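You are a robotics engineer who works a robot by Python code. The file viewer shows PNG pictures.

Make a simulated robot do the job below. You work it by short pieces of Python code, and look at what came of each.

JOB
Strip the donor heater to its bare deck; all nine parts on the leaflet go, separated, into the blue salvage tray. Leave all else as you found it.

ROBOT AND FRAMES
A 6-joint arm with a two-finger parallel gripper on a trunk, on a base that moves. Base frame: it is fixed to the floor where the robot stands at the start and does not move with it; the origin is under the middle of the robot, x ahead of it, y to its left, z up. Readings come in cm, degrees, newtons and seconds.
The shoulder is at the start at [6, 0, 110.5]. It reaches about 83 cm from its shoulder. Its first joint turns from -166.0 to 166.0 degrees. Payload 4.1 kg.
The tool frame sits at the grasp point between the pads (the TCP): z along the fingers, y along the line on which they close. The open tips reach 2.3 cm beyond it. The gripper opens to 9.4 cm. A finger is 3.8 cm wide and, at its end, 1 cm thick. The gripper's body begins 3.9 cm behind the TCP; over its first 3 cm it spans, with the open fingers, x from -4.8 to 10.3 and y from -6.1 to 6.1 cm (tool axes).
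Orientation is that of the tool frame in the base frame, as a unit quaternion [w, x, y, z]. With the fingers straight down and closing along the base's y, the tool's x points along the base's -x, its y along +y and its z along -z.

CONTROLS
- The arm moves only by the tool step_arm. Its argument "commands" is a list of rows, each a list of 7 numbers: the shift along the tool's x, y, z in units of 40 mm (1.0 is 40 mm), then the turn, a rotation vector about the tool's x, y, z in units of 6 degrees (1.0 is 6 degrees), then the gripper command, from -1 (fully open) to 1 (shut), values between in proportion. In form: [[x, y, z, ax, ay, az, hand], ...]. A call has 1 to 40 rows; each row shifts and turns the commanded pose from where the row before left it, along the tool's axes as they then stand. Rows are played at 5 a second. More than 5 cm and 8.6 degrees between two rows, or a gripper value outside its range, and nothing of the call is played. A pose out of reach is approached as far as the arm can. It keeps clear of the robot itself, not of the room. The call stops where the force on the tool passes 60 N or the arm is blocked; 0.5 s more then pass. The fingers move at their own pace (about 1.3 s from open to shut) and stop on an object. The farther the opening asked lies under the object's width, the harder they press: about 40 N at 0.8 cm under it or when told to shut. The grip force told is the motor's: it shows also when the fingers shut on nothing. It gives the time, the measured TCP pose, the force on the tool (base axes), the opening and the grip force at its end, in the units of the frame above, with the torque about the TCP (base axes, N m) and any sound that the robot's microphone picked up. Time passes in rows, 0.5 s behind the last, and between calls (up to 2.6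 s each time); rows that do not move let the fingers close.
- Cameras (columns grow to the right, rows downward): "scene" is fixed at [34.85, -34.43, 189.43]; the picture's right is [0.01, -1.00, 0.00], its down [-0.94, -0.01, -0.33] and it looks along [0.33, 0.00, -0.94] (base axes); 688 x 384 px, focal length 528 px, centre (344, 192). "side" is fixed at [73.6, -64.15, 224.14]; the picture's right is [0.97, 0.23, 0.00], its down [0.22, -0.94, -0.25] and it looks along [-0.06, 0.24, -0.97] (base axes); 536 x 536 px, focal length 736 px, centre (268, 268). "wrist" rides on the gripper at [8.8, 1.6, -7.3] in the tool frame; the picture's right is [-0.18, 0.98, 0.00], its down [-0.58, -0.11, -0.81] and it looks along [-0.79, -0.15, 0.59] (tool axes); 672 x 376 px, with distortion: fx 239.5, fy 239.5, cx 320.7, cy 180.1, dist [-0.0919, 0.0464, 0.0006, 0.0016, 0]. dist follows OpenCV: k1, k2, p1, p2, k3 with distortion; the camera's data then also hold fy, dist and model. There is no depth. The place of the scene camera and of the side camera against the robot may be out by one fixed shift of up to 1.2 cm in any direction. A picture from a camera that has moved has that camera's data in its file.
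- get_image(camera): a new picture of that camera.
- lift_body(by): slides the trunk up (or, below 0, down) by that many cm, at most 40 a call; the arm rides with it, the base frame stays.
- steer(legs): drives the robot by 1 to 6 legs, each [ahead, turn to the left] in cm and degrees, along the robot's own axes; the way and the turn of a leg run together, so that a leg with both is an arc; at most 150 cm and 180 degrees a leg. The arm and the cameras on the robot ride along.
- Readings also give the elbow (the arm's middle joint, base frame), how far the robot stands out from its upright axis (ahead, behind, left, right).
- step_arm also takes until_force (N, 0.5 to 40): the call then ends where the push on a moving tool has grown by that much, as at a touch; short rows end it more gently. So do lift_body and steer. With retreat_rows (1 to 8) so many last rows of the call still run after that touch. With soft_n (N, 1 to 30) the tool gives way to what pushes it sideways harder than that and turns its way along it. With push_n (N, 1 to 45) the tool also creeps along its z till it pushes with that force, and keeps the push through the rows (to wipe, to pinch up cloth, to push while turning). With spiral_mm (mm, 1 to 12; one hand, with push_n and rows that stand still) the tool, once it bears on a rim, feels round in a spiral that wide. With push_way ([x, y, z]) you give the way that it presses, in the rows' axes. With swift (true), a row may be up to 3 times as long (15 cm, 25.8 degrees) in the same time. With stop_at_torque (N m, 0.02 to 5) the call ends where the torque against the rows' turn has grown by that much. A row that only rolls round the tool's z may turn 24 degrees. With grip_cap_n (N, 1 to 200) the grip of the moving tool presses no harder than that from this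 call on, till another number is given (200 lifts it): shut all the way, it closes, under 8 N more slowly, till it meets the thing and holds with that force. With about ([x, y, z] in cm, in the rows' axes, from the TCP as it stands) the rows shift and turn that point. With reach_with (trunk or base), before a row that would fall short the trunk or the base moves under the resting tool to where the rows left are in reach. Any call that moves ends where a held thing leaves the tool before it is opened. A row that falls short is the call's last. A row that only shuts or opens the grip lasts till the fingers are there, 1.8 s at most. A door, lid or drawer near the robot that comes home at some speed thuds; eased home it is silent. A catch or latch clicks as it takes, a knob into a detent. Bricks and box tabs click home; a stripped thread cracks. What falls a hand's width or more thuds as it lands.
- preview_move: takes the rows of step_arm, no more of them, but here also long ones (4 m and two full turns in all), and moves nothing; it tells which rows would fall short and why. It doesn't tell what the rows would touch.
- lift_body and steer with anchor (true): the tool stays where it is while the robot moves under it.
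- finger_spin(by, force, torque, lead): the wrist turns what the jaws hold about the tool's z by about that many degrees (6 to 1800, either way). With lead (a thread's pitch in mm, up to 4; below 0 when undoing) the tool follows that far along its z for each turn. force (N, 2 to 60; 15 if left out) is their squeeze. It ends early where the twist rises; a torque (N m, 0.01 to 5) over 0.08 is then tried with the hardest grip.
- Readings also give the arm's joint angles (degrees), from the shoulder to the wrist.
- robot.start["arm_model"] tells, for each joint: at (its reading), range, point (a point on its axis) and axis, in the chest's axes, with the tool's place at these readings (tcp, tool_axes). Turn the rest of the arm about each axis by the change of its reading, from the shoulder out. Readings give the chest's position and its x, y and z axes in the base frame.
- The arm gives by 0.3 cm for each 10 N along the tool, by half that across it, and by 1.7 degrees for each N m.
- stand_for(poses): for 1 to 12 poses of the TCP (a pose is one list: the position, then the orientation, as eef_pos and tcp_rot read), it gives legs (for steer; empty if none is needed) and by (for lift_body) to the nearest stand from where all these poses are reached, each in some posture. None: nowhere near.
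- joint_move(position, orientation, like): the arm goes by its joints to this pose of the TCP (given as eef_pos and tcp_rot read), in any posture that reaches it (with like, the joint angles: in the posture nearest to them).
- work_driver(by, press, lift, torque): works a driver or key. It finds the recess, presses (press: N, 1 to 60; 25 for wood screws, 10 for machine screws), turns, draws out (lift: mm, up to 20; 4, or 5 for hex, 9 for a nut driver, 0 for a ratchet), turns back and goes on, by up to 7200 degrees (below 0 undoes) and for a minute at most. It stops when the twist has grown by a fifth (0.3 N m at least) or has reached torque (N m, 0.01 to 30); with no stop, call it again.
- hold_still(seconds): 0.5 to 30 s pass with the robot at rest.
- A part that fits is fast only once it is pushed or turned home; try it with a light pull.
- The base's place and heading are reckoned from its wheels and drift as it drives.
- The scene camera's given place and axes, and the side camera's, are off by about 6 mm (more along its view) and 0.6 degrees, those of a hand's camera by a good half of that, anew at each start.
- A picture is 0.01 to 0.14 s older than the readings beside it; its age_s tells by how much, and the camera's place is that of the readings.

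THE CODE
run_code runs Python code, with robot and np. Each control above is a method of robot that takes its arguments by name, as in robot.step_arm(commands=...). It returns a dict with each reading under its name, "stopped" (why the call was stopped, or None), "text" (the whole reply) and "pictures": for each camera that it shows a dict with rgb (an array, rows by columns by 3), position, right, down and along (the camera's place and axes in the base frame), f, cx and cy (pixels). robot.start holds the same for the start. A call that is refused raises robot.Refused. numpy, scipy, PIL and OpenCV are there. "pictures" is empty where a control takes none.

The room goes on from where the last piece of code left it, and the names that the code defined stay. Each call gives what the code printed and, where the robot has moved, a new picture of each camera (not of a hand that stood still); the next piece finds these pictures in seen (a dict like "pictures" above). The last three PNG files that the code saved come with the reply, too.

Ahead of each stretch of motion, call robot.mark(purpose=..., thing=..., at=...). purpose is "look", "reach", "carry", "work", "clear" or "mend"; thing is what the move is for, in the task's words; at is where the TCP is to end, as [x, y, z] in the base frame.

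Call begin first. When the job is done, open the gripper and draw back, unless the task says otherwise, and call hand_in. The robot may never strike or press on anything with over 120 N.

Request:
begin()

```text
The code runs in /workdir/runs/start0.
time_s: 0.0
eef_pos: [25.48, -31.86, 118.63]
tcp_rot: [0.0, 0.0, 1.0, 0.001]
force: [-0.2, -0.6, 0.3]
wrist_torque: [0.0, 0.02, 0.04]
gripper_width: 9.42
finger_force: 0.1
joint angles: [58.4, 0.3, 0.0, 105.1, 0.0, 74.6, -58.4]
elbow: [7.99, -3.11, 141.69]
trunk travel left (down, up): [-53.5, 5.5]
robot x, y, heading: [0.18, 0.2, 0.1]
stands out: [30.6, 25.5, 27.5, 37.8]
chest position: [-0.05, 0.07, 110.39]
chest axes: [[1.0, 0.0, 0.0], [0.0, 1.0, 0.0], [0.0, 0.0, 1.0]]
at 0 s; pictures: scene, wrist, side
```

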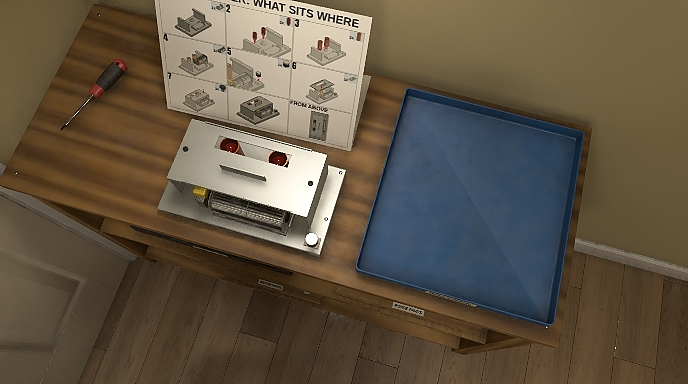

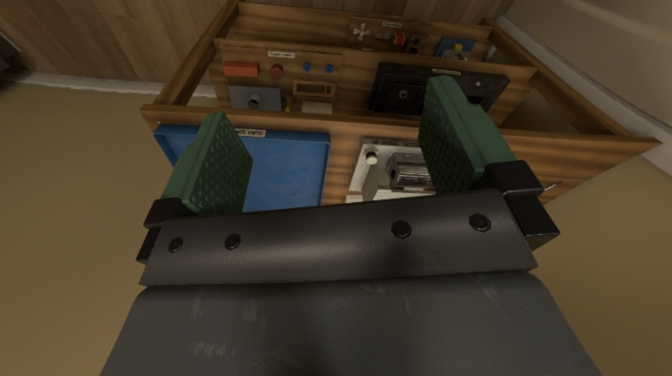

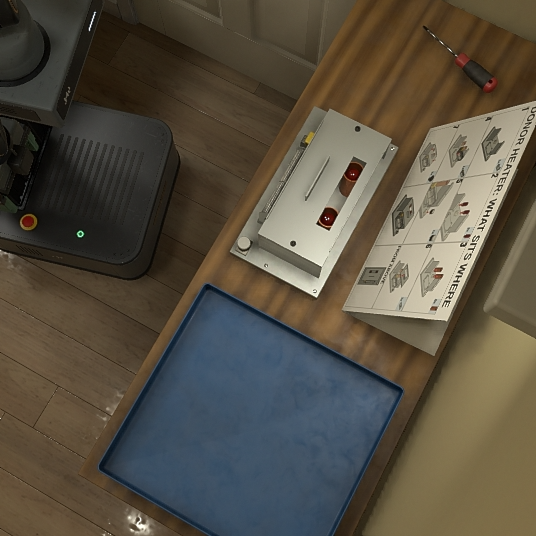

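```python
from PIL import Image
import cv2
print(robot.start.keys())
print(robot.start['text'])
print(robot.start['arm_model'])
P=robot.start['pictures']
for k,v in P.items():
    print(k,{a:b for a,b in v.items() if a!='rgb'})
def crop(p,box,s,name):
    im=Image.fromarray(p['rgb'] if isinstance(p,dict) else p).crop(box)
    im=im.resize((int(im.width*s),int(im.height*s)),Image.LANCZOS); im.save(name)
crop(P['scene'],(145,0,385,160),5,'a.png')
crop(P['scene'],(145,105,365,265),5,'b.png')
crop(P['side'],(330,90,536,360),4,'c.png')
```

```text
dict_keys(['stopped', 'text', 'time_s', 'eef_pos', 'tcp_rot', 'force', 'wrist_torque', 'gripper_width', 'finger_force', 'joint angles', 'elbow', 'trunk travel left (down, up)', 'robot x, y, heading', 'stands out', 'chest position', 'chest axes', 'pictures', 'arm_model'])
time_s: 0.0
eef_pos: [25.48, -31.86, 118.63]
tcp_rot: [0.0, 0.0, 1.0, 0.001]
force: [-0.2, -0.6, 0.3]
wrist_torque: [0.0, 0.02, 0.04]
gripper_width: 9.42
finger_force: 0.1
joint angles: [58.4, 0.3, 0.0, 105.1, 0.0, 74.6, -58.4]
elbow: [7.99, -3.11, 141.69]
trunk travel left (down, up): [-53.5, 5.5]
robot x, y, heading: [0.18, 0.2, 0.1]
stands out: [30.6, 25.5, 27.5, 37.8]
chest position: [-0.05, 0.07, 110.39]
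chest axes: [[1.0, 0.0, 0.0], [0.0, 1.0, 0.0], [0.0, 0.0, 1.0]]
{'at': [58.4, 0.26, 0.0, 105.11, 0.0, 74.64, -58.4], 'range': [[-164.0, 164.0], [-84.0, 118.0], [0.0, 0.0], [2.0, 147.0], [-164.0, 164.0], [-115.0, 115.0], [-172.0, 172.0]], 'point': [[6.0, 0.0, -16.08], [6.0, 0.0, 0.01], [6.03, -0.04, 9.37], [7.98, -3.21, 31.21], [13.93, -12.88, 31.84], [25.5, -31.69, 25.77], [25.5, -31.69, 18.77]], 'axis': [[0.0, 0.0, -1.0], [0.8517, 0.524, 0.0], [0.0, 0.0, 0.0], [0.8517, 0.524, 0.0], [0.5053, -0.8212, -0.265], [0.8517, 0.5241, -0.0001], [-0.0001, 0.0, -1.0]], 'slides': [False, False, False, False, False, False, False], 'tcp': [25.5, -31.69, 8.07], 'tool_axes': [[-1.0, 0.0, 0.0001], [0.0, 1.0, 0.0], [-0.0001, 0.0, -1.0]]}
scene {'position': array([ 34.85, -34.43, 189.43]), 'right': array([ 0.0117, -0.9999,  0.    ]), 'down': array([-0.9448, -0.011 , -0.3275]), 'along': array([ 0.3275,  0.0038, -0.9448]), 'f': 527.5, 'cx': 344.0, 'cy': 192.0, 'age_s': 0.045}
wrist {'position': array([ 16.73, -30.03, 125.71]), 'right': array([ 1.832e-01,  9.831e-01, -2.000e-04]), 'down': array([ 0.5803, -0.108 ,  0.8073]), 'along': array([ 0.7936, -0.1479, -0.5903]), 'f': 239.5, 'cx': 320.7, 'cy': 180.1, 'fy': 239.5, 'dist': array([-0.0919,  0.0464,  0.0006,  0.0016,  0.    ]), 'model': 'radial', 'age_s': 0.036}
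side {'position': array([ 73.6 , -64.15, 224.14]), 'right': array([0.9738, 0.2276, 0.    ]), 'down': array([ 0.2204, -0.943 , -0.2494]), 'along': array([-0.0568,  0.2429, -0.9684]), 'f': 736.3, 'cx': 268.0, 'cy': 268.0, 'age_s': 0.019}
at 0 s; pictures: a.png, b.png, c.png
```

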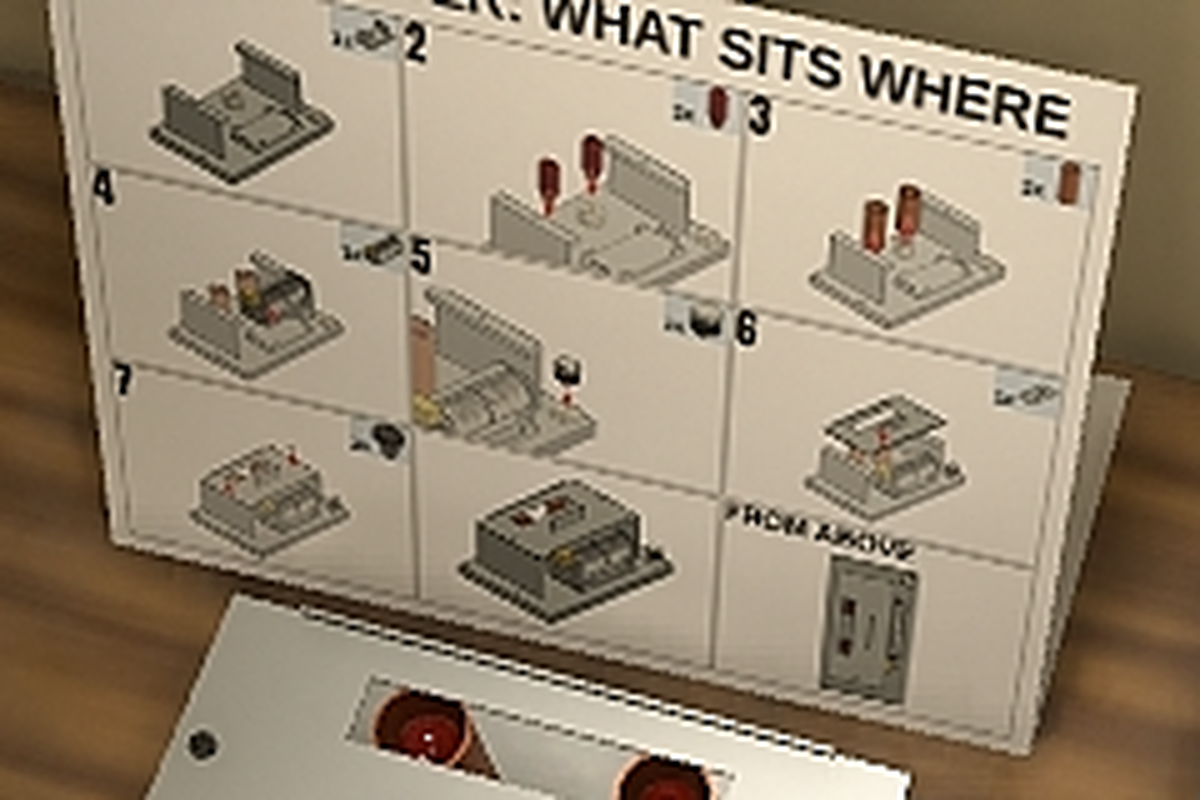

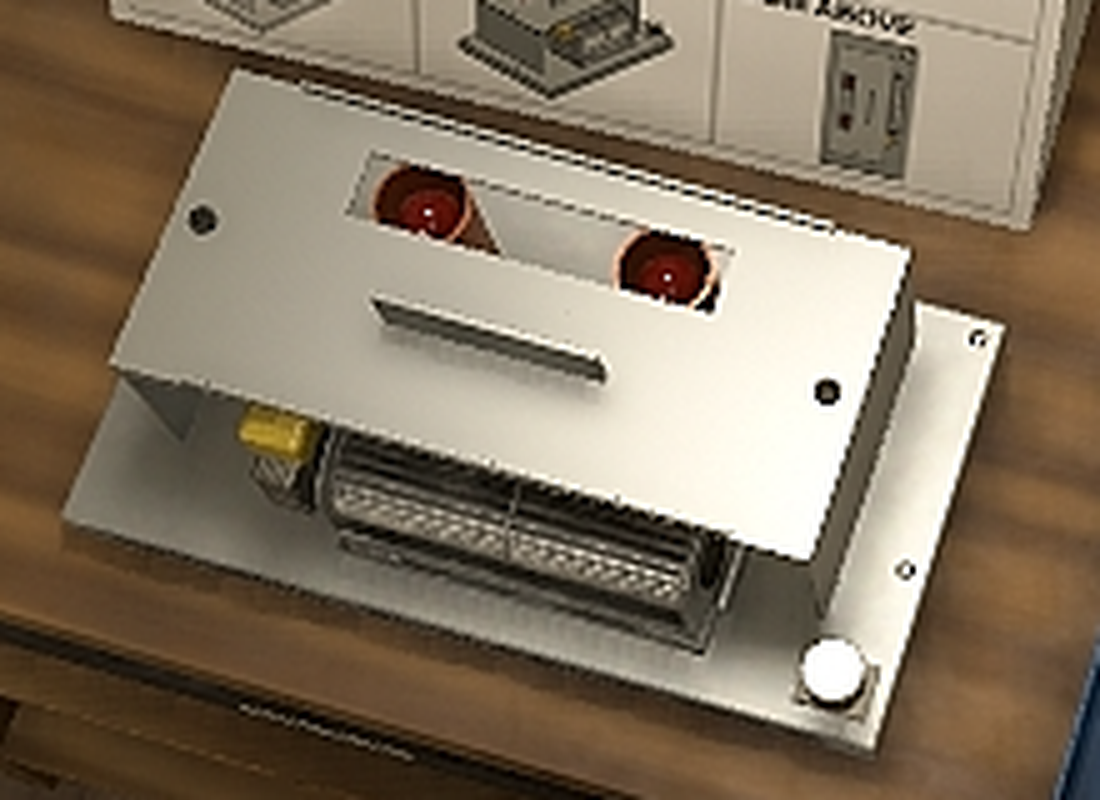

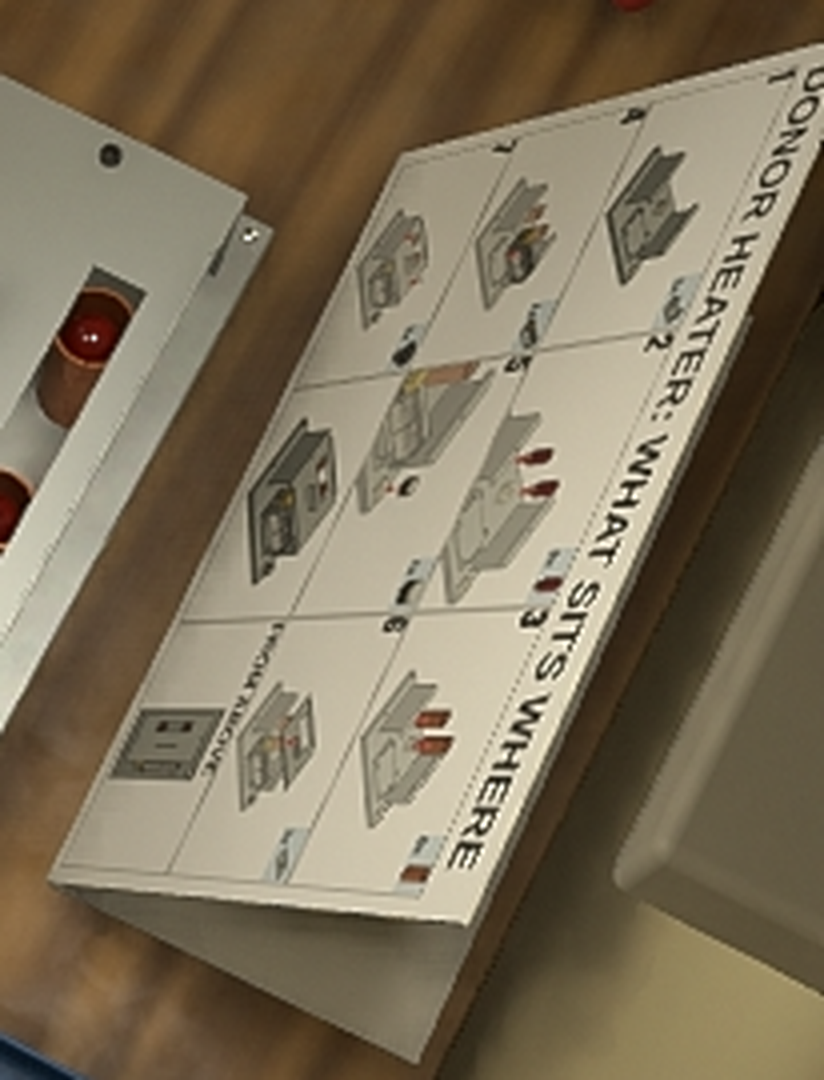

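```python
def avg(cam,n=6):
    ps=[robot.get_image(camera=cam) for i in range(n)]
    p=dict(ps[0]['pictures'][cam])
    p['rgb']=np.clip(np.mean([q['pictures'][cam]['rgb'].astype(float) for q in ps],0)+.5,0,255).astype(np.uint8)
    return p
S0=avg('scene'); D0=avg('side')
def cropg(p,box,s,name,step=10,gam=1.0):
    from PIL import ImageDraw
    a=p['rgb'] if isinstance(p,dict) else p
    if gam!=1: a=(255*(a/255.)**gam).astype(np.uint8)
    im=Image.fromarray(a).crop(box)
    im=im.resize((int(im.width*s),int(im.height*s)),Image.BICUBIC)
    d=ImageDraw.Draw(im)
    for x in range((box[0]+step-1)//step*step,box[2],step):
        X=(x-box[0]+.5)*s; d.line([(X,0),(X,8)],fill=(0,255,0)); d.text((X+2,8),str(x),fill=(0,255,0))
    for y in range((box[1]+step-1)//step*step,box[3],step):
        Y=(y-box[1]+.5)*s; d.line([(0,Y),(8,Y)],fill=(0,255,0)); d.text((10,Y-5),str(y),fill=(0,255,0))
    im.save(name)
cropg(S0,(150,110,360,265),6,'a.png')
cropg(D0,(220,95,410,305),5,'b.png')
cropg(S0,(50,50,140,140),10,'c.png')
```

```text
at 0 s; pictures: a.png, b.png, c.png
```

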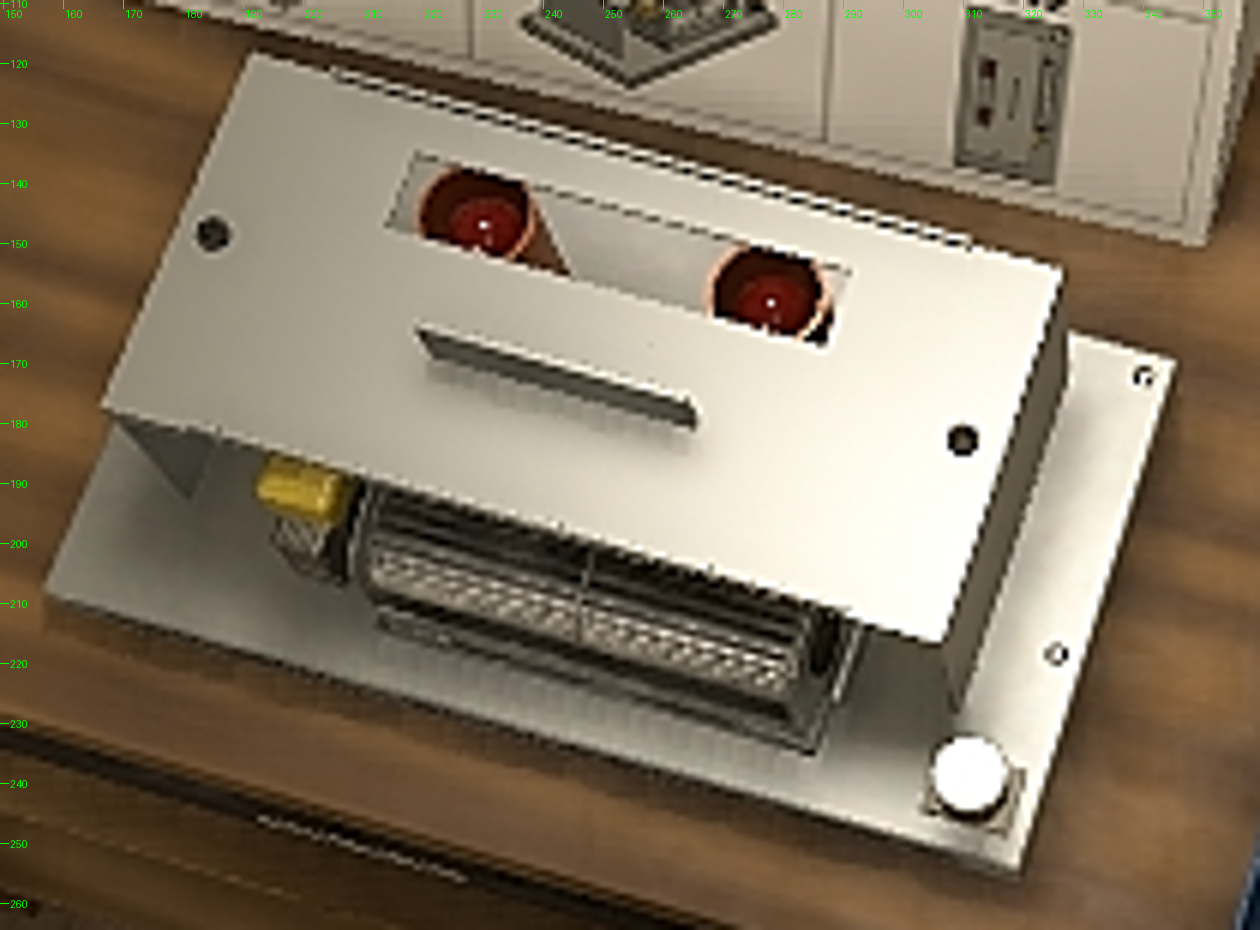

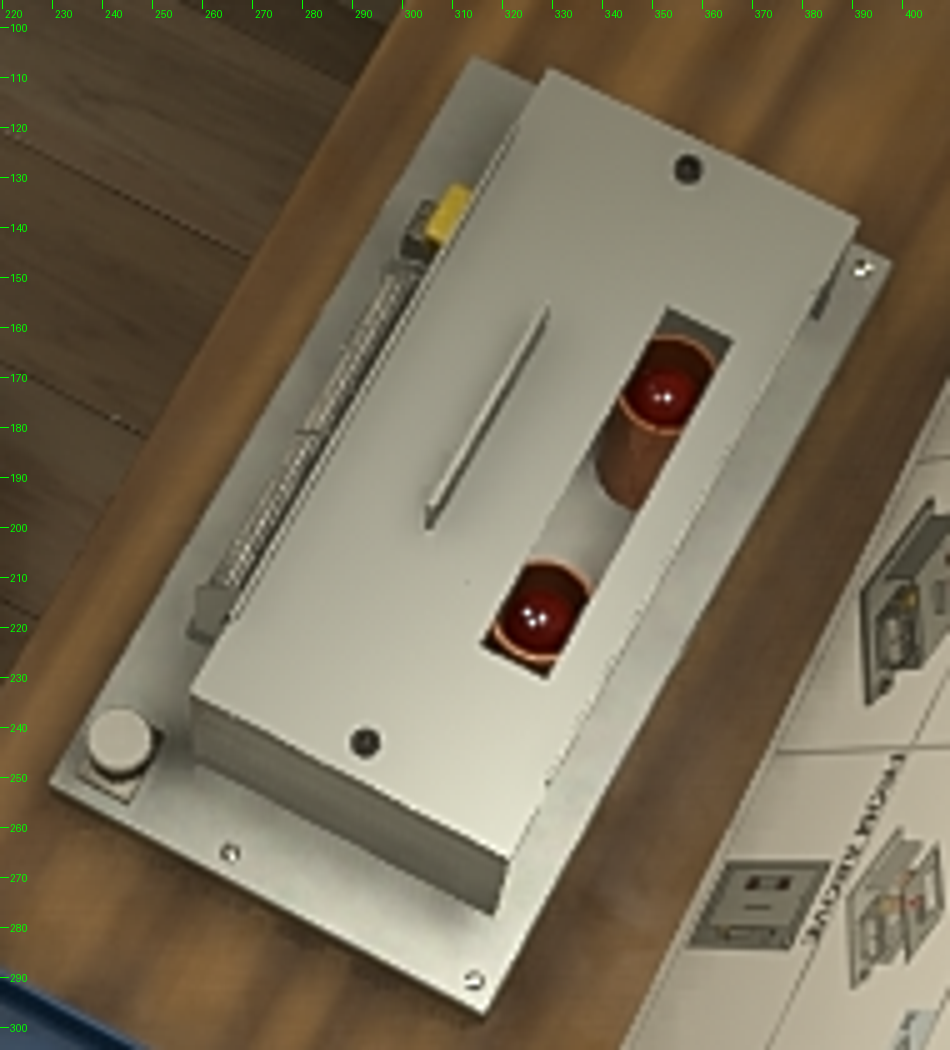

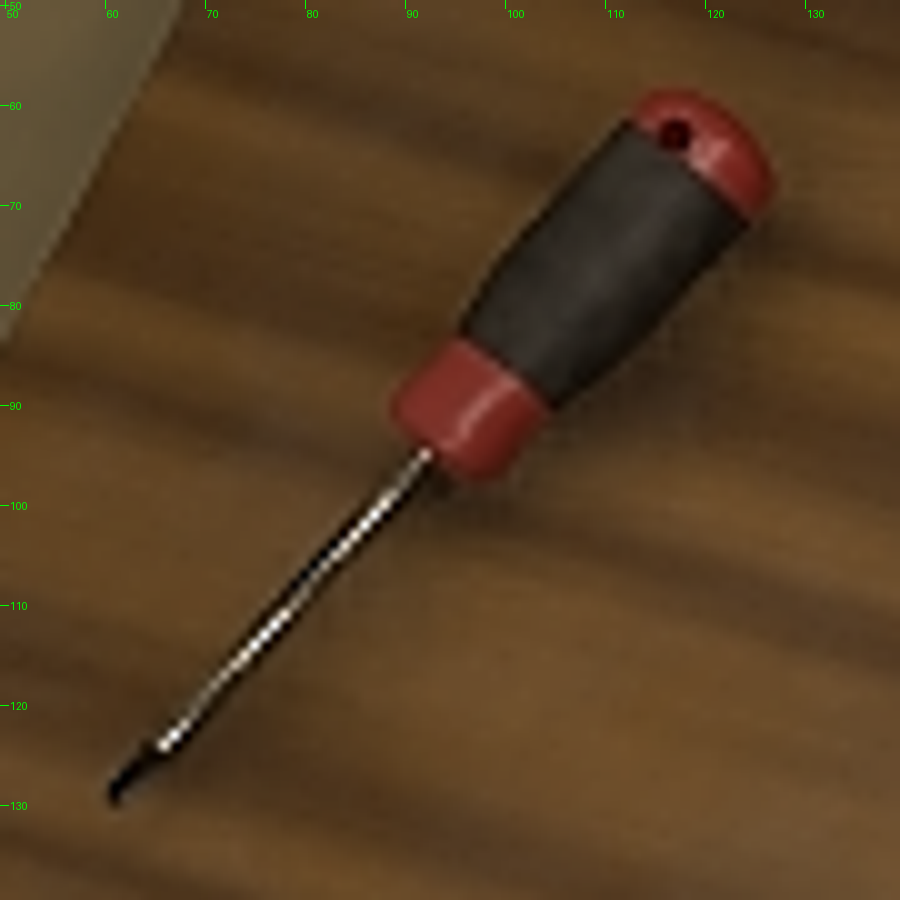

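```python
from scipy.spatial.transform import Rotation as R
np.set_printoptions(precision=2,suppress=True)
def ray(p,u,v):
    if 'dist' in p:
        K=np.array([[p['f'],0,p['cx']],[0,p['fy'],p['cy']],[0,0,1]])
        x,y=cv2.undistortPointsIter(np.array([[[u,v]]],float),K,np.array(p['dist']),None,None,(3,50,1e-9))[0,0]
    else:
        x=(u-p['cx'])/p['f']; y=(v-p['cy'])/p['f']
    d=np.array(p['along'])+x*np.array(p['right'])+y*np.array(p['down'])
    return np.array(p['position'],float),d/np.linalg.norm(d)
def tri(*obs):
    A=np.zeros((3,3));b=np.zeros(3);rs=[]
    for p,u,v in obs:
        o,d=ray(p,u,v);M=np.eye(3)-np.outer(d,d);A+=M;b+=M@o;rs.append((o,M))
    X=np.linalg.solve(A,b)
    return X,np.array([np.linalg.norm(M@(X-o)) for o,M in rs])
def onz(p,u,v,z):
    o,d=ray(p,u,v);return o+d*(z-o[2])/d[2]
def proj(p,X):
    d=np.array(X,float)-p['position'];z=d@p['along'];x=d@p['right']/z;y=d@p['down']/z
    if 'dist' in p:
        k1,k2,p1,p2,k3=p['dist'];r2=x*x+y*y;c=1+k1*r2+k2*r2*r2+k3*r2**3
        x,y=x*c+2*p1*x*y+p2*(r2+2*x*x),y*c+p1*(r2+2*y*y)+2*p2*x*y
    return np.array([p['cx']+p['f']*x,p['cy']+p['f']*y]).T
sa=lambda x,y:(S0,150+x/6-.5,110+y/6-.5)
sb=lambda x,y:(D0,220+x/5-.5,95+y/5-.5)
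pairs={'screwL':((212,234),(687,169)),'screwR':((963,440),(366,743)),'covFL':((101,406),(548,67)),'covBL':((252,52),(860,219)),'covBR':((1063,268),(509,859)),'covFR':((941,642),(190,691)),
'deckFL':((44,590),(474,56)),'deckFR':((1019,872),(49,782)),'deckBR':((1176,361),(485,1014)),'knob':((969,773),(119,741)),'h1':((1143,376),(474,980)),'h2':((1056,654),(230,853)),
'slL':((477,214),(668,384)),'slR':((768,295),(543,611)),'finL':((416,326),(545,308)),'finR':((695,402),(427,507)),'winFL':((385,226),(668,306)),'winBL':((416,150),(733,340)),'winFR':((827,348),(481,643)),'winBR':((852,270),(548,679))}
PT={}
for k,(a,b) in pairs.items():
    X,e=tri(sa(*a),sb(*b));PT[k]=X;print(k,X,e)
cropg(D0,(410,10,510,110),9,'a.png')
W0=avg('wrist')
cropg(W0,(130,0,672,220),2.5,'b.png',step=20,gam=.7)
cropg(S0,(150,0,380,155),6,'c.png')
```

```text
screwL [75.99 -2.6  96.34] [0.75 0.75]
screwR [ 69.13 -27.15  96.53] [0.59 0.59]
covFL [70.03  0.24 96.41] [0.78 0.78]
covBL [82.71 -3.02 95.99] [0.81 0.81]
covBR [ 75.07 -30.15  96.37] [0.58 0.58]
covFR [ 62.5  -26.71  96.67] [0.58 0.58]
deckFL [66.75  4.68 87.32] [0.78 0.78]
deckFR [ 57.3  -28.87  87.9 ] [0.57 0.57]
deckBR [ 75.57 -33.79  87.12] [0.57 0.57]
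knob [ 59.86 -27.37  90.65] [0.5 0.5]
h1 [ 74.88 -32.66  87.41] [0.57 0.57]
h2 [ 64.74 -29.93  87.68] [0.52 0.52]
slL [ 77.01 -10.99  95.85] [0.72 0.72]
slR [ 74.31 -20.61  95.75] [0.65 0.65]
finL [ 71.98 -10.11  98.46] [0.64 0.64]
finR [ 69.38 -18.97  99.15] [0.74 0.74]
winFL [76.38 -8.13 96.25] [0.74 0.74]
winBL [79.01 -8.95 96.37] [0.72 0.72]
winFR [ 72.32 -22.59  96.35] [0.73 0.73]
winBR [ 75.   -23.31  96.28] [0.68 0.68]
at 0 s; pictures: a.png, b.png, c.png
```

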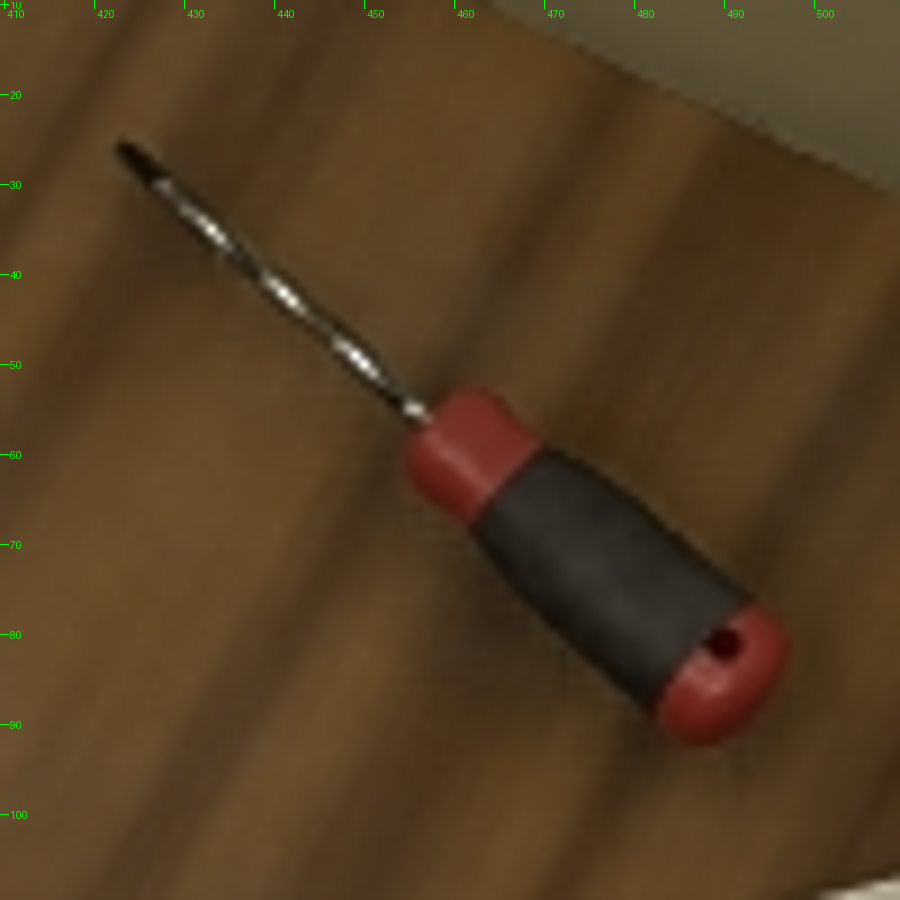

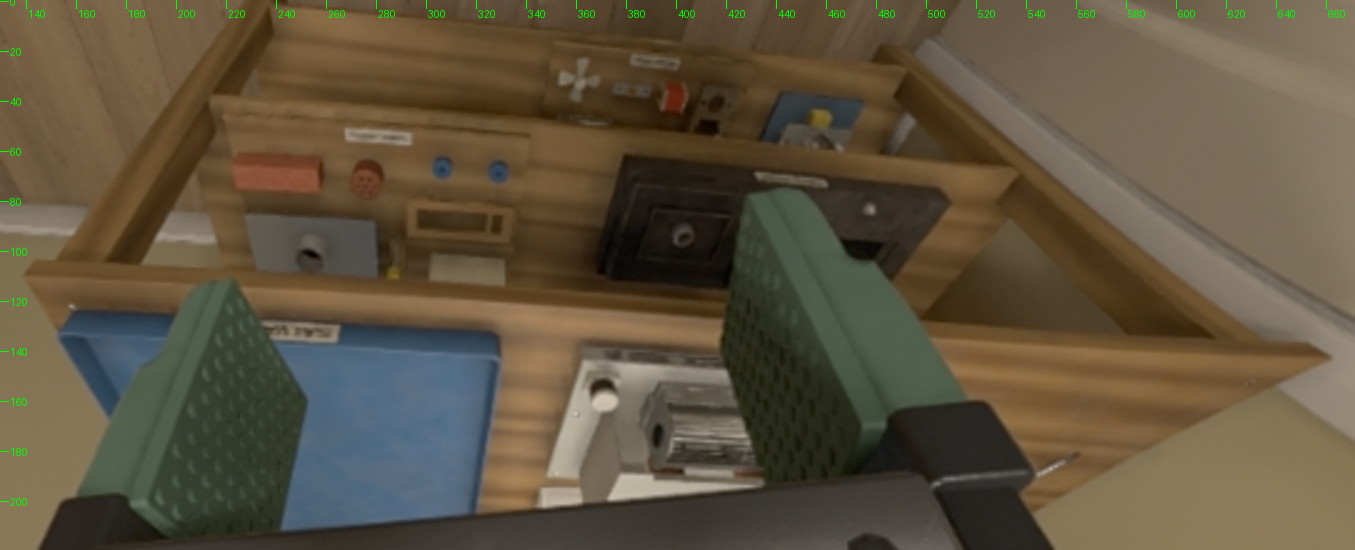

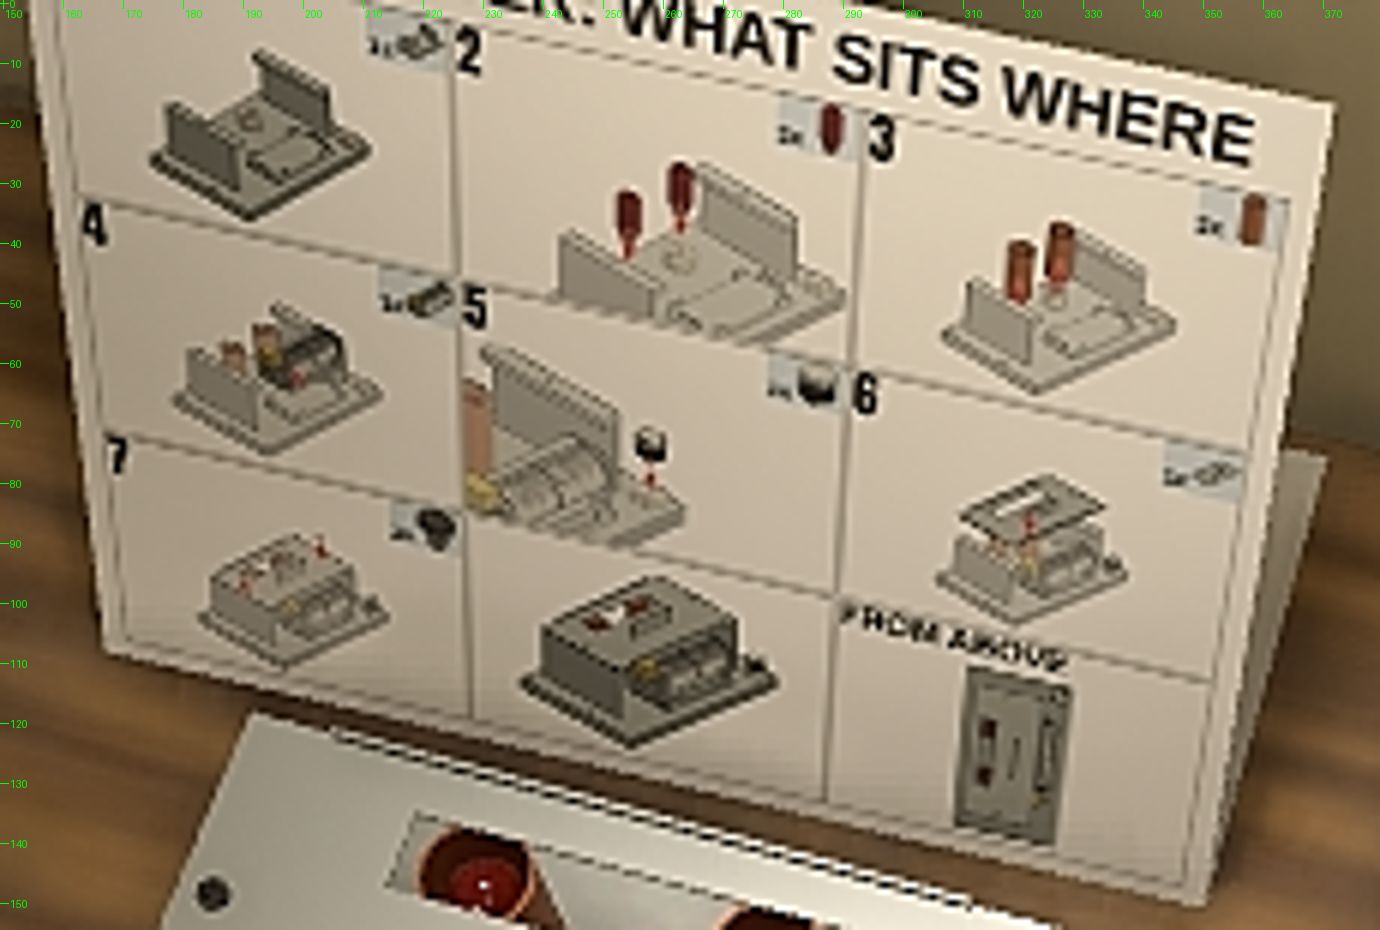

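```python
from scipy.optimize import least_squares
def adj(p,x):
    q=dict(p);r=R.from_rotvec(np.radians(x[3:6]))
    q['position']=np.array(p['position'])+x[:3]
    for k in('right','down','along'):q[k]=r.apply(p[k])
    return q
sc=lambda x,y:(50+x/10-.5,50+y/10-.5)
sd=lambda x,y:(410+x/9-.5,10+y/9-.5)
O={k:(sa(*a)[1:],sb(*b)[1:]) for k,(a,b) in pairs.items()}
O['tip']=(sc(109,802),sd(118,145));O['hole']=(sc(676,134),sd(724,643));O['neck']=(sc(433,448),sd(428,421));O['butt']=(sc(737,112),sd(757,714))
cropg(S0,(340,70,610,350),4,'a.png')
cropg(D0,(70,265,420,536),3.3,'b.png',step=20)
cropg(D0,(0,0,536,536),2,'c.png',step=20,gam=.6)
for k in('tip','hole','neck','butt'):print(k,*tri((S0,*O[k][0]),(D0,*O[k][1])))
```

```text
tip [85.22 29.28 84.8 ] [0.91 0.91]
hole [100.62  18.03  87.48] [0.9 0.9]
neck [93.35 22.89 86.14] [0.91 0.91]
butt [101.88  17.2   86.37] [0.81 0.81]
at 0 s; pictures: a.png, b.png, c.png
```

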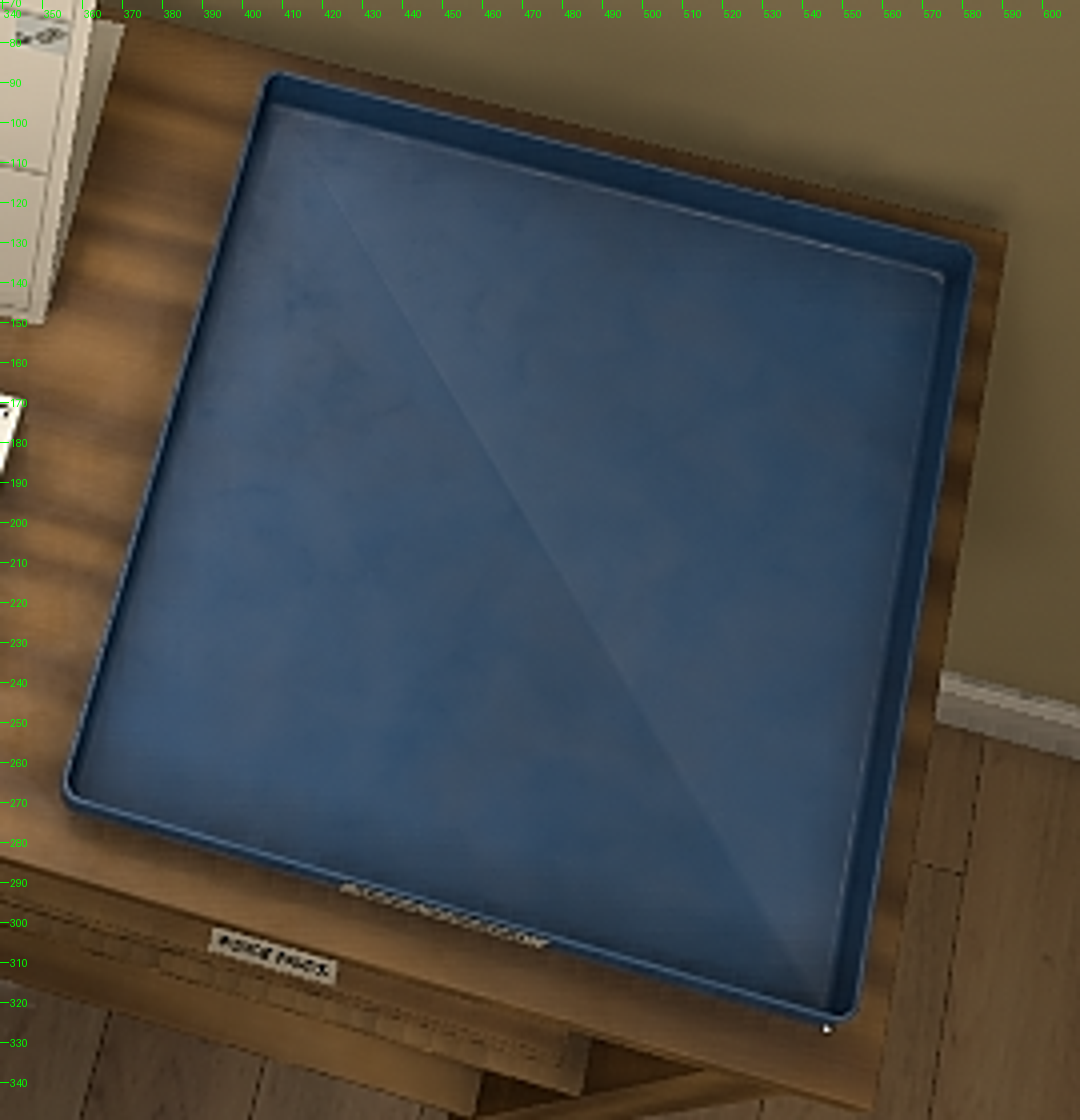

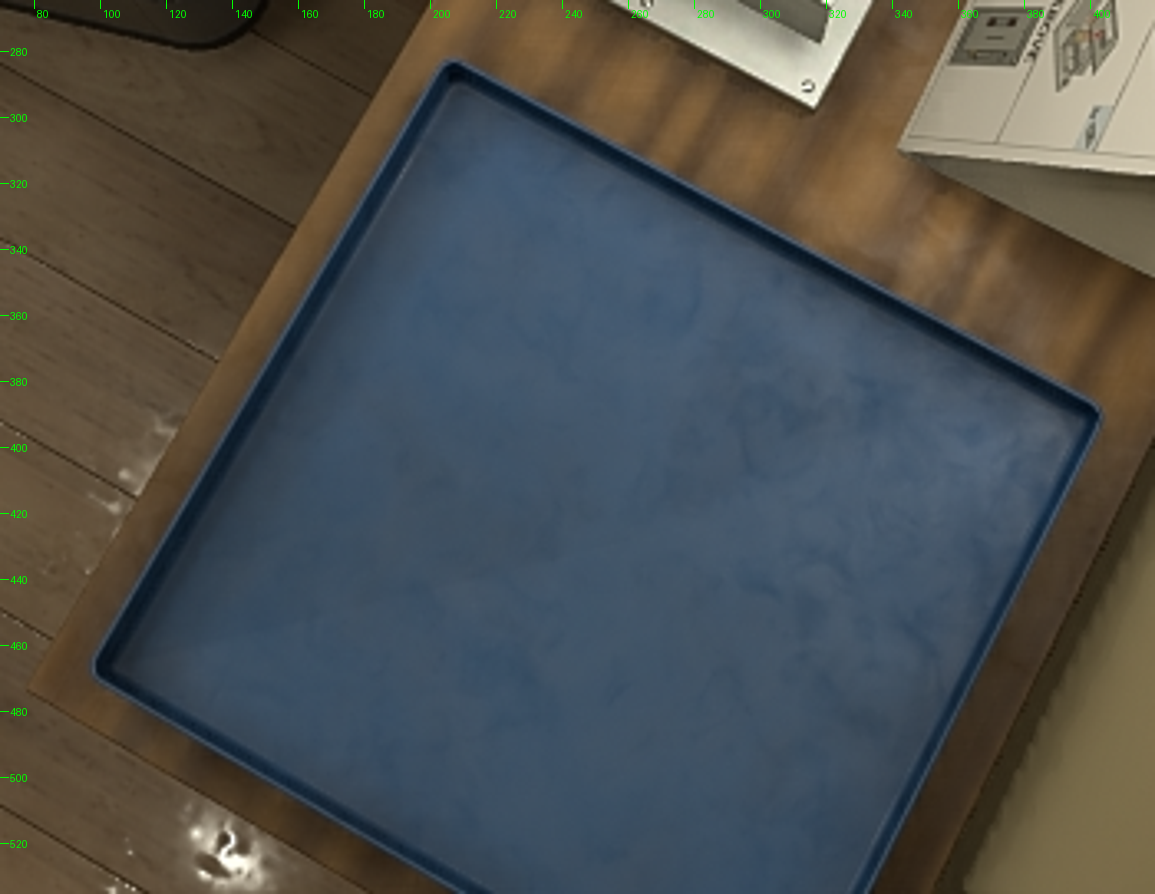

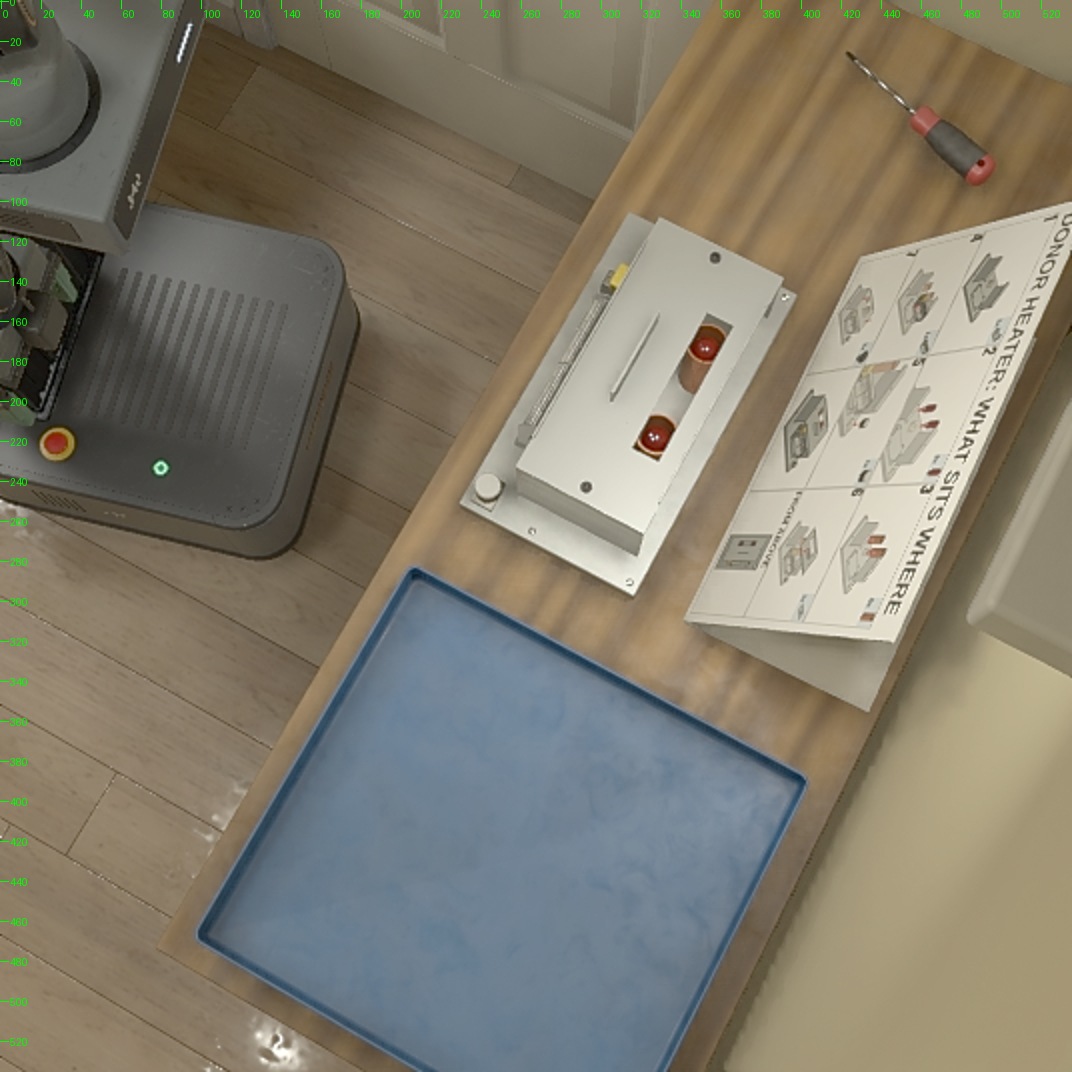

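```python
ta=lambda x,y:(340+x/4-.5,70+y/4-.5)
tb=lambda x,y:(70+x/3.3-.5,265+y/3.3-.5)
tc=lambda x,y:(x/2-.5,y/2-.5)
tl=lambda x,y:(150+x/6-.5,y/6-.5)
tw=lambda x,y:(130+x/2.5-.5,y/2.5-.5)
O['trFL']=(ta(66,799),tb(452,61));O['trBL']=(ta(271,74),tb(1100,409));O['trFR']=(ta(852,1018),tb(95,670))
O['tabFR']=(ta(873,1110),tb(26,688))
O['lfFR']=(tl(1206,906),tb(899,151));O['lfFL']=(tl(104,649),tc(860,257));O['lfTR']=(tl(1335,103),tc(895,642));O['lfBR']=(tl(1327,456),tc(868,711))
OW={'knob':tw(604,399),'deckFR':tw(582,360),'tabFR':tw(24,273),'h2':tw(577,414),'trFL':tw(498,357),'tip':tw(1080,454)}
keys=list(O)
groups=[['covFL','covBL','covBR','covFR','winFL','winBL','winFR','winBR'],['deckFL','deckFR','deckBR'],['trFL','trBL','trFR'],['tabFR','lfFR','lfFL','lfBR'],['screwL','screwR']]
X0=np.array([tri((S0,*O[k][0]),(D0,*O[k][1]))[0] for k in keys])
def res(x):
    a=adj(S0,x[:6]);b=adj(D0,x[6:12]);w=adj(W0,x[12:18]);X=dict(zip(keys,x[18:].reshape(-1,3)))
    r=list(x[:3]/.7)+list(x[3:6]/.4)+list(x[6:9]/.7)+list(x[9:12]/.4)+list(x[12:15]/.25)+list(x[15:18]/.25)
    for k in keys:
        r+=list((proj(a,X[k])-O[k][0])/.4)+list((proj(b,X[k])-O[k][1])/.4)
        if k in OW:r+=list((proj(w,X[k])-OW[k])/.8)
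    for g in groups:
        z=np.array([X[k][2] for k in g]);r+=list((z-z.mean())/.08)
    return np.array(r)
s=least_squares(res,np.r_[np.zeros(18),X0.ravel()],loss='soft_l1')
print(s.x[:18].reshape(3,6),s.cost)
xs,xd=s.x[:6],s.x[6:12]
S=adj(S0,xs);D=adj(D0,xd)
PT=dict(zip(keys,s.x[18:].reshape(-1,3)))
for k in keys:print(k,PT[k])
zt=PT['tabFR'][2]
print('table',[onz(S,*q,zt) for q in[(95,3),(591,128),(0,186),(558,347)]])
print('tabFL',onz(adj(W0,s.x[12:18]),*tw(1331,356),zt))
print('base',[onz(D,*tc(*q),25) for q in[(345,275),(285,495),(240,527),(5,485),(315,238)]])
print('door floor',[onz(D,*tc(*q),0) for q in[(275,48),(595,200)]],[onz(S,*q,0) for q in[(130,262),(78,383)]])
print('back wall',[onz(S,*q,0) for q in[(575,250),(687,280)]])
d=PT['covFL']-PT['covFR'];print(np.degrees(np.arctan2(d[0],d[1])),np.linalg.norm(d))
```

```text
[[-0.01  0.51  1.39  0.32  0.35  0.1 ]
 [-0.4  -0.11 -0.25  0.07  0.08 -0.03]
 [ 0.05 -0.04 -0.05 -0.39  0.08 -0.  ]] 18.07377114107821
screwL [75.71 -1.66 95.93]
screwR [ 68.85 -26.44  95.92]
covFL [69.72  1.29 95.85]
covBL [82.41 -2.19 95.84]
covBR [ 74.82 -29.48  95.85]
covFR [ 62.18 -25.96  95.85]
deckFL [66.4   5.89 86.51]
deckFR [ 56.9  -28.05  86.53]
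deckBR [ 75.29 -33.13  86.5 ]
knob [ 59.5  -26.54  89.43]
h1 [ 74.62 -31.97  86.66]
h2 [ 64.41 -29.17  86.7 ]
slL [ 76.74 -10.13  95.42]
slR [ 74.05 -19.83  95.23]
finL [71.7  -9.25 98.03]
finR [ 69.11 -18.15  98.57]
winFL [76.11 -7.25 95.85]
winBL [78.78 -8.04 95.86]
winFR [ 72.05 -21.83  95.84]
winBR [ 74.74 -22.58  95.84]
tip [84.88 30.46 84.55]
hole [100.35  19.04  87.3 ]
neck [93.06 23.99 85.9 ]
butt [101.59  18.19  86.21]
trFL [ 54.18 -35.45  87.62]
trBL [ 94.32 -46.52  87.65]
trFR [ 43.87 -72.72  87.65]
tabFR [ 39.78 -74.6   84.43]
lfFR [ 80.62 -34.09  84.44]
lfFL [90.51  7.4  84.46]
lfTR [ 95.49 -37.68 110.85]
lfBR [ 99.33 -38.59  84.45]
table [array([118.87,  28.41,  84.43]), array([ 86.59, -87.34,  84.43]), array([71.51, 41.04, 84.43]), array([ 39.83, -74.6 ,  84.43])]
tabFL [70.97 40.68 84.43]
base [array([24.95, 18.07, 25.  ]), array([ 25.4 , -16.21,  25.  ]), array([ 20.53, -22.13,  25.  ]), array([-13.41, -23.75,  25.  ]), array([19.11, 22.77, 25.  ])]
door floor [array([-3.78, 66.53,  0.  ]), array([56.03, 50.98,  0.  ])] [array([71.69, 46.09,  0.  ]), array([29.82, 57.86,  0.  ])]
back wall [array([  78.14, -117.12,    0.  ]), array([  67.61, -155.96,    0.  ])]
15.483661580267178 28.272049671066537
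at 0 s; pictures: none, as the robot has not moved
```

```python
TH=np.radians(-15.5)
U=np.array([np.cos(TH),np.sin(TH),0]);V=np.array([-np.sin(TH),np.cos(TH),0]);Z=np.array([0,0,1.])
uv=lambda X:np.array([np.dot(X,U),np.dot(X,V),X[2]])
xy=lambda u,v,z:u*U+v*V+z*Z
W=adj(W0,s.x[12:18])
for n,a,b in[('shelf1',ta(581,1096),tw(212,98)),('shelf2',ta(474,1117),tw(258,5))]:
    X,e=tri((S,*a),(W,*b));print(n,uv(X),e)
print('foot',uv(onz(S,455,353,0)))
for k in PT:print(k,uv(PT[k]))
# rectified views of the driver
ax=PT['tip']-PT['butt'];L=np.linalg.norm(ax);ax/=L;print(L,ax)
def rect(p,o,a,b,ra,rb,ppc=50):
    A,B=np.meshgrid(np.arange(ra[0],ra[1],1/ppc),np.arange(rb[0],rb[1],1/ppc))
    X=o+A.reshape(-1,1)*a+B.reshape(-1,1)*b
    q=proj(p,X).reshape(A.shape+(2,)).astype(np.float32)
    return cv2.remap(p['rgb'],q[...,0],q[...,1],cv2.INTER_CUBIC)
def grid(im,ra,rb,ppc,gam=.7,step=1):
    im=(255*(im/255.)**gam).astype(np.uint8).copy()
    for a in range(int(np.ceil(ra[0])),int(np.ceil(ra[1])),step):
        cv2.putText(im,str(a),(int((a-ra[0])*ppc),10),0,.35,(0,255,0))
        for b in range(int(np.ceil(rb[0])),int(np.ceil(rb[1])),step):
            cv2.circle(im,(int(round((a-ra[0])*ppc)),int(round((b-rb[0])*ppc))),1,(0,255,0),-1)
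    for b in range(int(np.ceil(rb[0])),int(np.ceil(rb[1])),step):cv2.putText(im,str(b),(0,int((b-rb[0])*ppc)),0,.35,(0,255,0))
    return im
ims=[]
for p in(S,D):
    n=np.cross(ax,PT['neck']-p['position']);n/=np.linalg.norm(n)
    ims.append(grid(rect(p,PT['butt'],ax,n,(-2,23),(-3,3)),(-2,23),(-3,3),50))
Image.fromarray(np.vstack(ims)).save('a.png')
AM=robot.start['arm_model']
def fk(q):
    Rm=np.eye(3);t=np.zeros(3);pts=[]
    for i in range(7):
        p=np.array(AM['point'][i]);a=np.array(AM['axis'][i]);pts.append(Rm@p+t)
        if i==2:continue
        r=R.from_rotvec(a/np.linalg.norm(a)*np.radians(q[i]-AM['at'][i])).as_matrix()
        t=t+Rm@(p-r@p);Rm=Rm@r
    return Rm@np.array(AM['tcp'])+t,Rm@np.array(AM['tool_axes']).T,pts
def ik(p,Rm,chest,hd,q0):
    Rc=R.from_euler('z',hd,degrees=True).as_matrix();p=Rc.T@(p-chest);Rm=Rc.T@Rm
    def f(x):
        a,b,_=fk(np.insert(x,2,0));return np.r_[a-p,20*R.from_matrix(b@Rm.T).as_rotvec()]
    r=least_squares(f,np.delete(q0,2));return np.insert(r.x,2,0),np.linalg.norm(r.fun)
def ori(z,x):
    z=np.array(z,float);z/=np.linalg.norm(z);x=np.array(x,float);x=x-z*(x@z);x/=np.linalg.norm(x)
    return np.c_[x,np.cross(z,x),z]
ch=xy(29.5,16,110.4);q=np.array(AM['at'])
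for n,p,o in[('grasp',PT['butt']+5.5*ax+.7*Z,ori(-Z,ax)),('set',xy(69.3,19,98.4),ori(-Z,-V)),('half',xy(69.3,24,102),ori(-Z-V,Z)),('regrip',xy(69.3,21.2,97.8),ori(-V-.08*Z,Z)),('half',xy(71,21,112),ori(-Z-V,Z)),('scrL',xy(73.4,18.6,114.5),ori(-Z,-V)),('scrR',xy(73.4,-7.1,114.5),ori(-Z,-U))]:
    q,e=ik(p,o,ch,-15.5,q);print(n,q,round(e,2))
cropg(W0,(130,60,570,290),3,'b.png',step=20,gam=.6)
```

```text
shelf1 [ 59.45 -56.11  46.41] [0.08 0.08]
shelf2 [ 58.46 -56.04  16.75] [1.02 1.02]
foot [ 58.82 -57.49   0.  ]
screwL [73.4  18.63 95.93]
screwR [73.41 -7.08 95.92]
covFL [66.84 19.88 95.85]
covBL [80.   19.92 95.84]
covBR [79.98 -8.42 95.85]
covFR [66.85 -8.4  95.85]
deckFL [62.41 23.42 86.51]
deckFR [ 62.33 -11.82  86.53]
deckBR [ 81.41 -11.8   86.5 ]
knob [64.43 -9.68 89.43]
h1 [ 80.45 -10.86  86.66]
h2 [ 69.86 -10.89  86.7 ]
slL [76.66 10.75 95.42]
slR [76.66  0.68 95.23]
finL [71.56 10.25 98.03]
finR [71.45  0.97 98.57]
winFL [75.28 13.35 95.85]
winBL [78.06 13.31 95.86]
winFR [75.26 -1.79 95.84]
winBR [78.06 -1.78 95.84]
tip [73.65 52.03 84.55]
hole [91.61 45.16 87.3 ]
neck [83.26 47.99 85.9 ]
butt [93.04 44.67 86.21]
trFL [ 61.68 -19.68  87.62]
trBL [103.32 -19.63  87.65]
trFR [ 61.71 -58.35  87.65]
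tabFR [ 58.27 -61.25  84.43]
lfFR [ 86.8  -11.31  84.44]
lfFL [85.24 31.32 84.46]
lfTR [102.08 -10.8  110.85]
lfBR [106.03 -10.64  84.45]
20.80448580710353 [-0.8   0.59 -0.08]
grasp [-30.29  67.53   0.    54.54   0.    57.94  51.07] 0.0
set [ -5.06  12.1    0.   129.31   0.    38.6  -84.94] 0.0
half [-31.25  22.08   0.   117.88 -39.4   72.23 -35.29] 0.0
regrip [-34.05  46.51   0.   112.11 -56.39  97.43 -17.74] 0.0
half [-26.25  11.2    0.   112.75 -39.79  82.22 -48.67] 0.0
scrL [ -3.92   3.22   0.   108.62   0.    68.17 -86.08] 0.0
scrR [ 31.37  14.54   0.    94.41   0.    71.06 -31.37] 0.0
at 0 s; pictures: a.png, b.png
```

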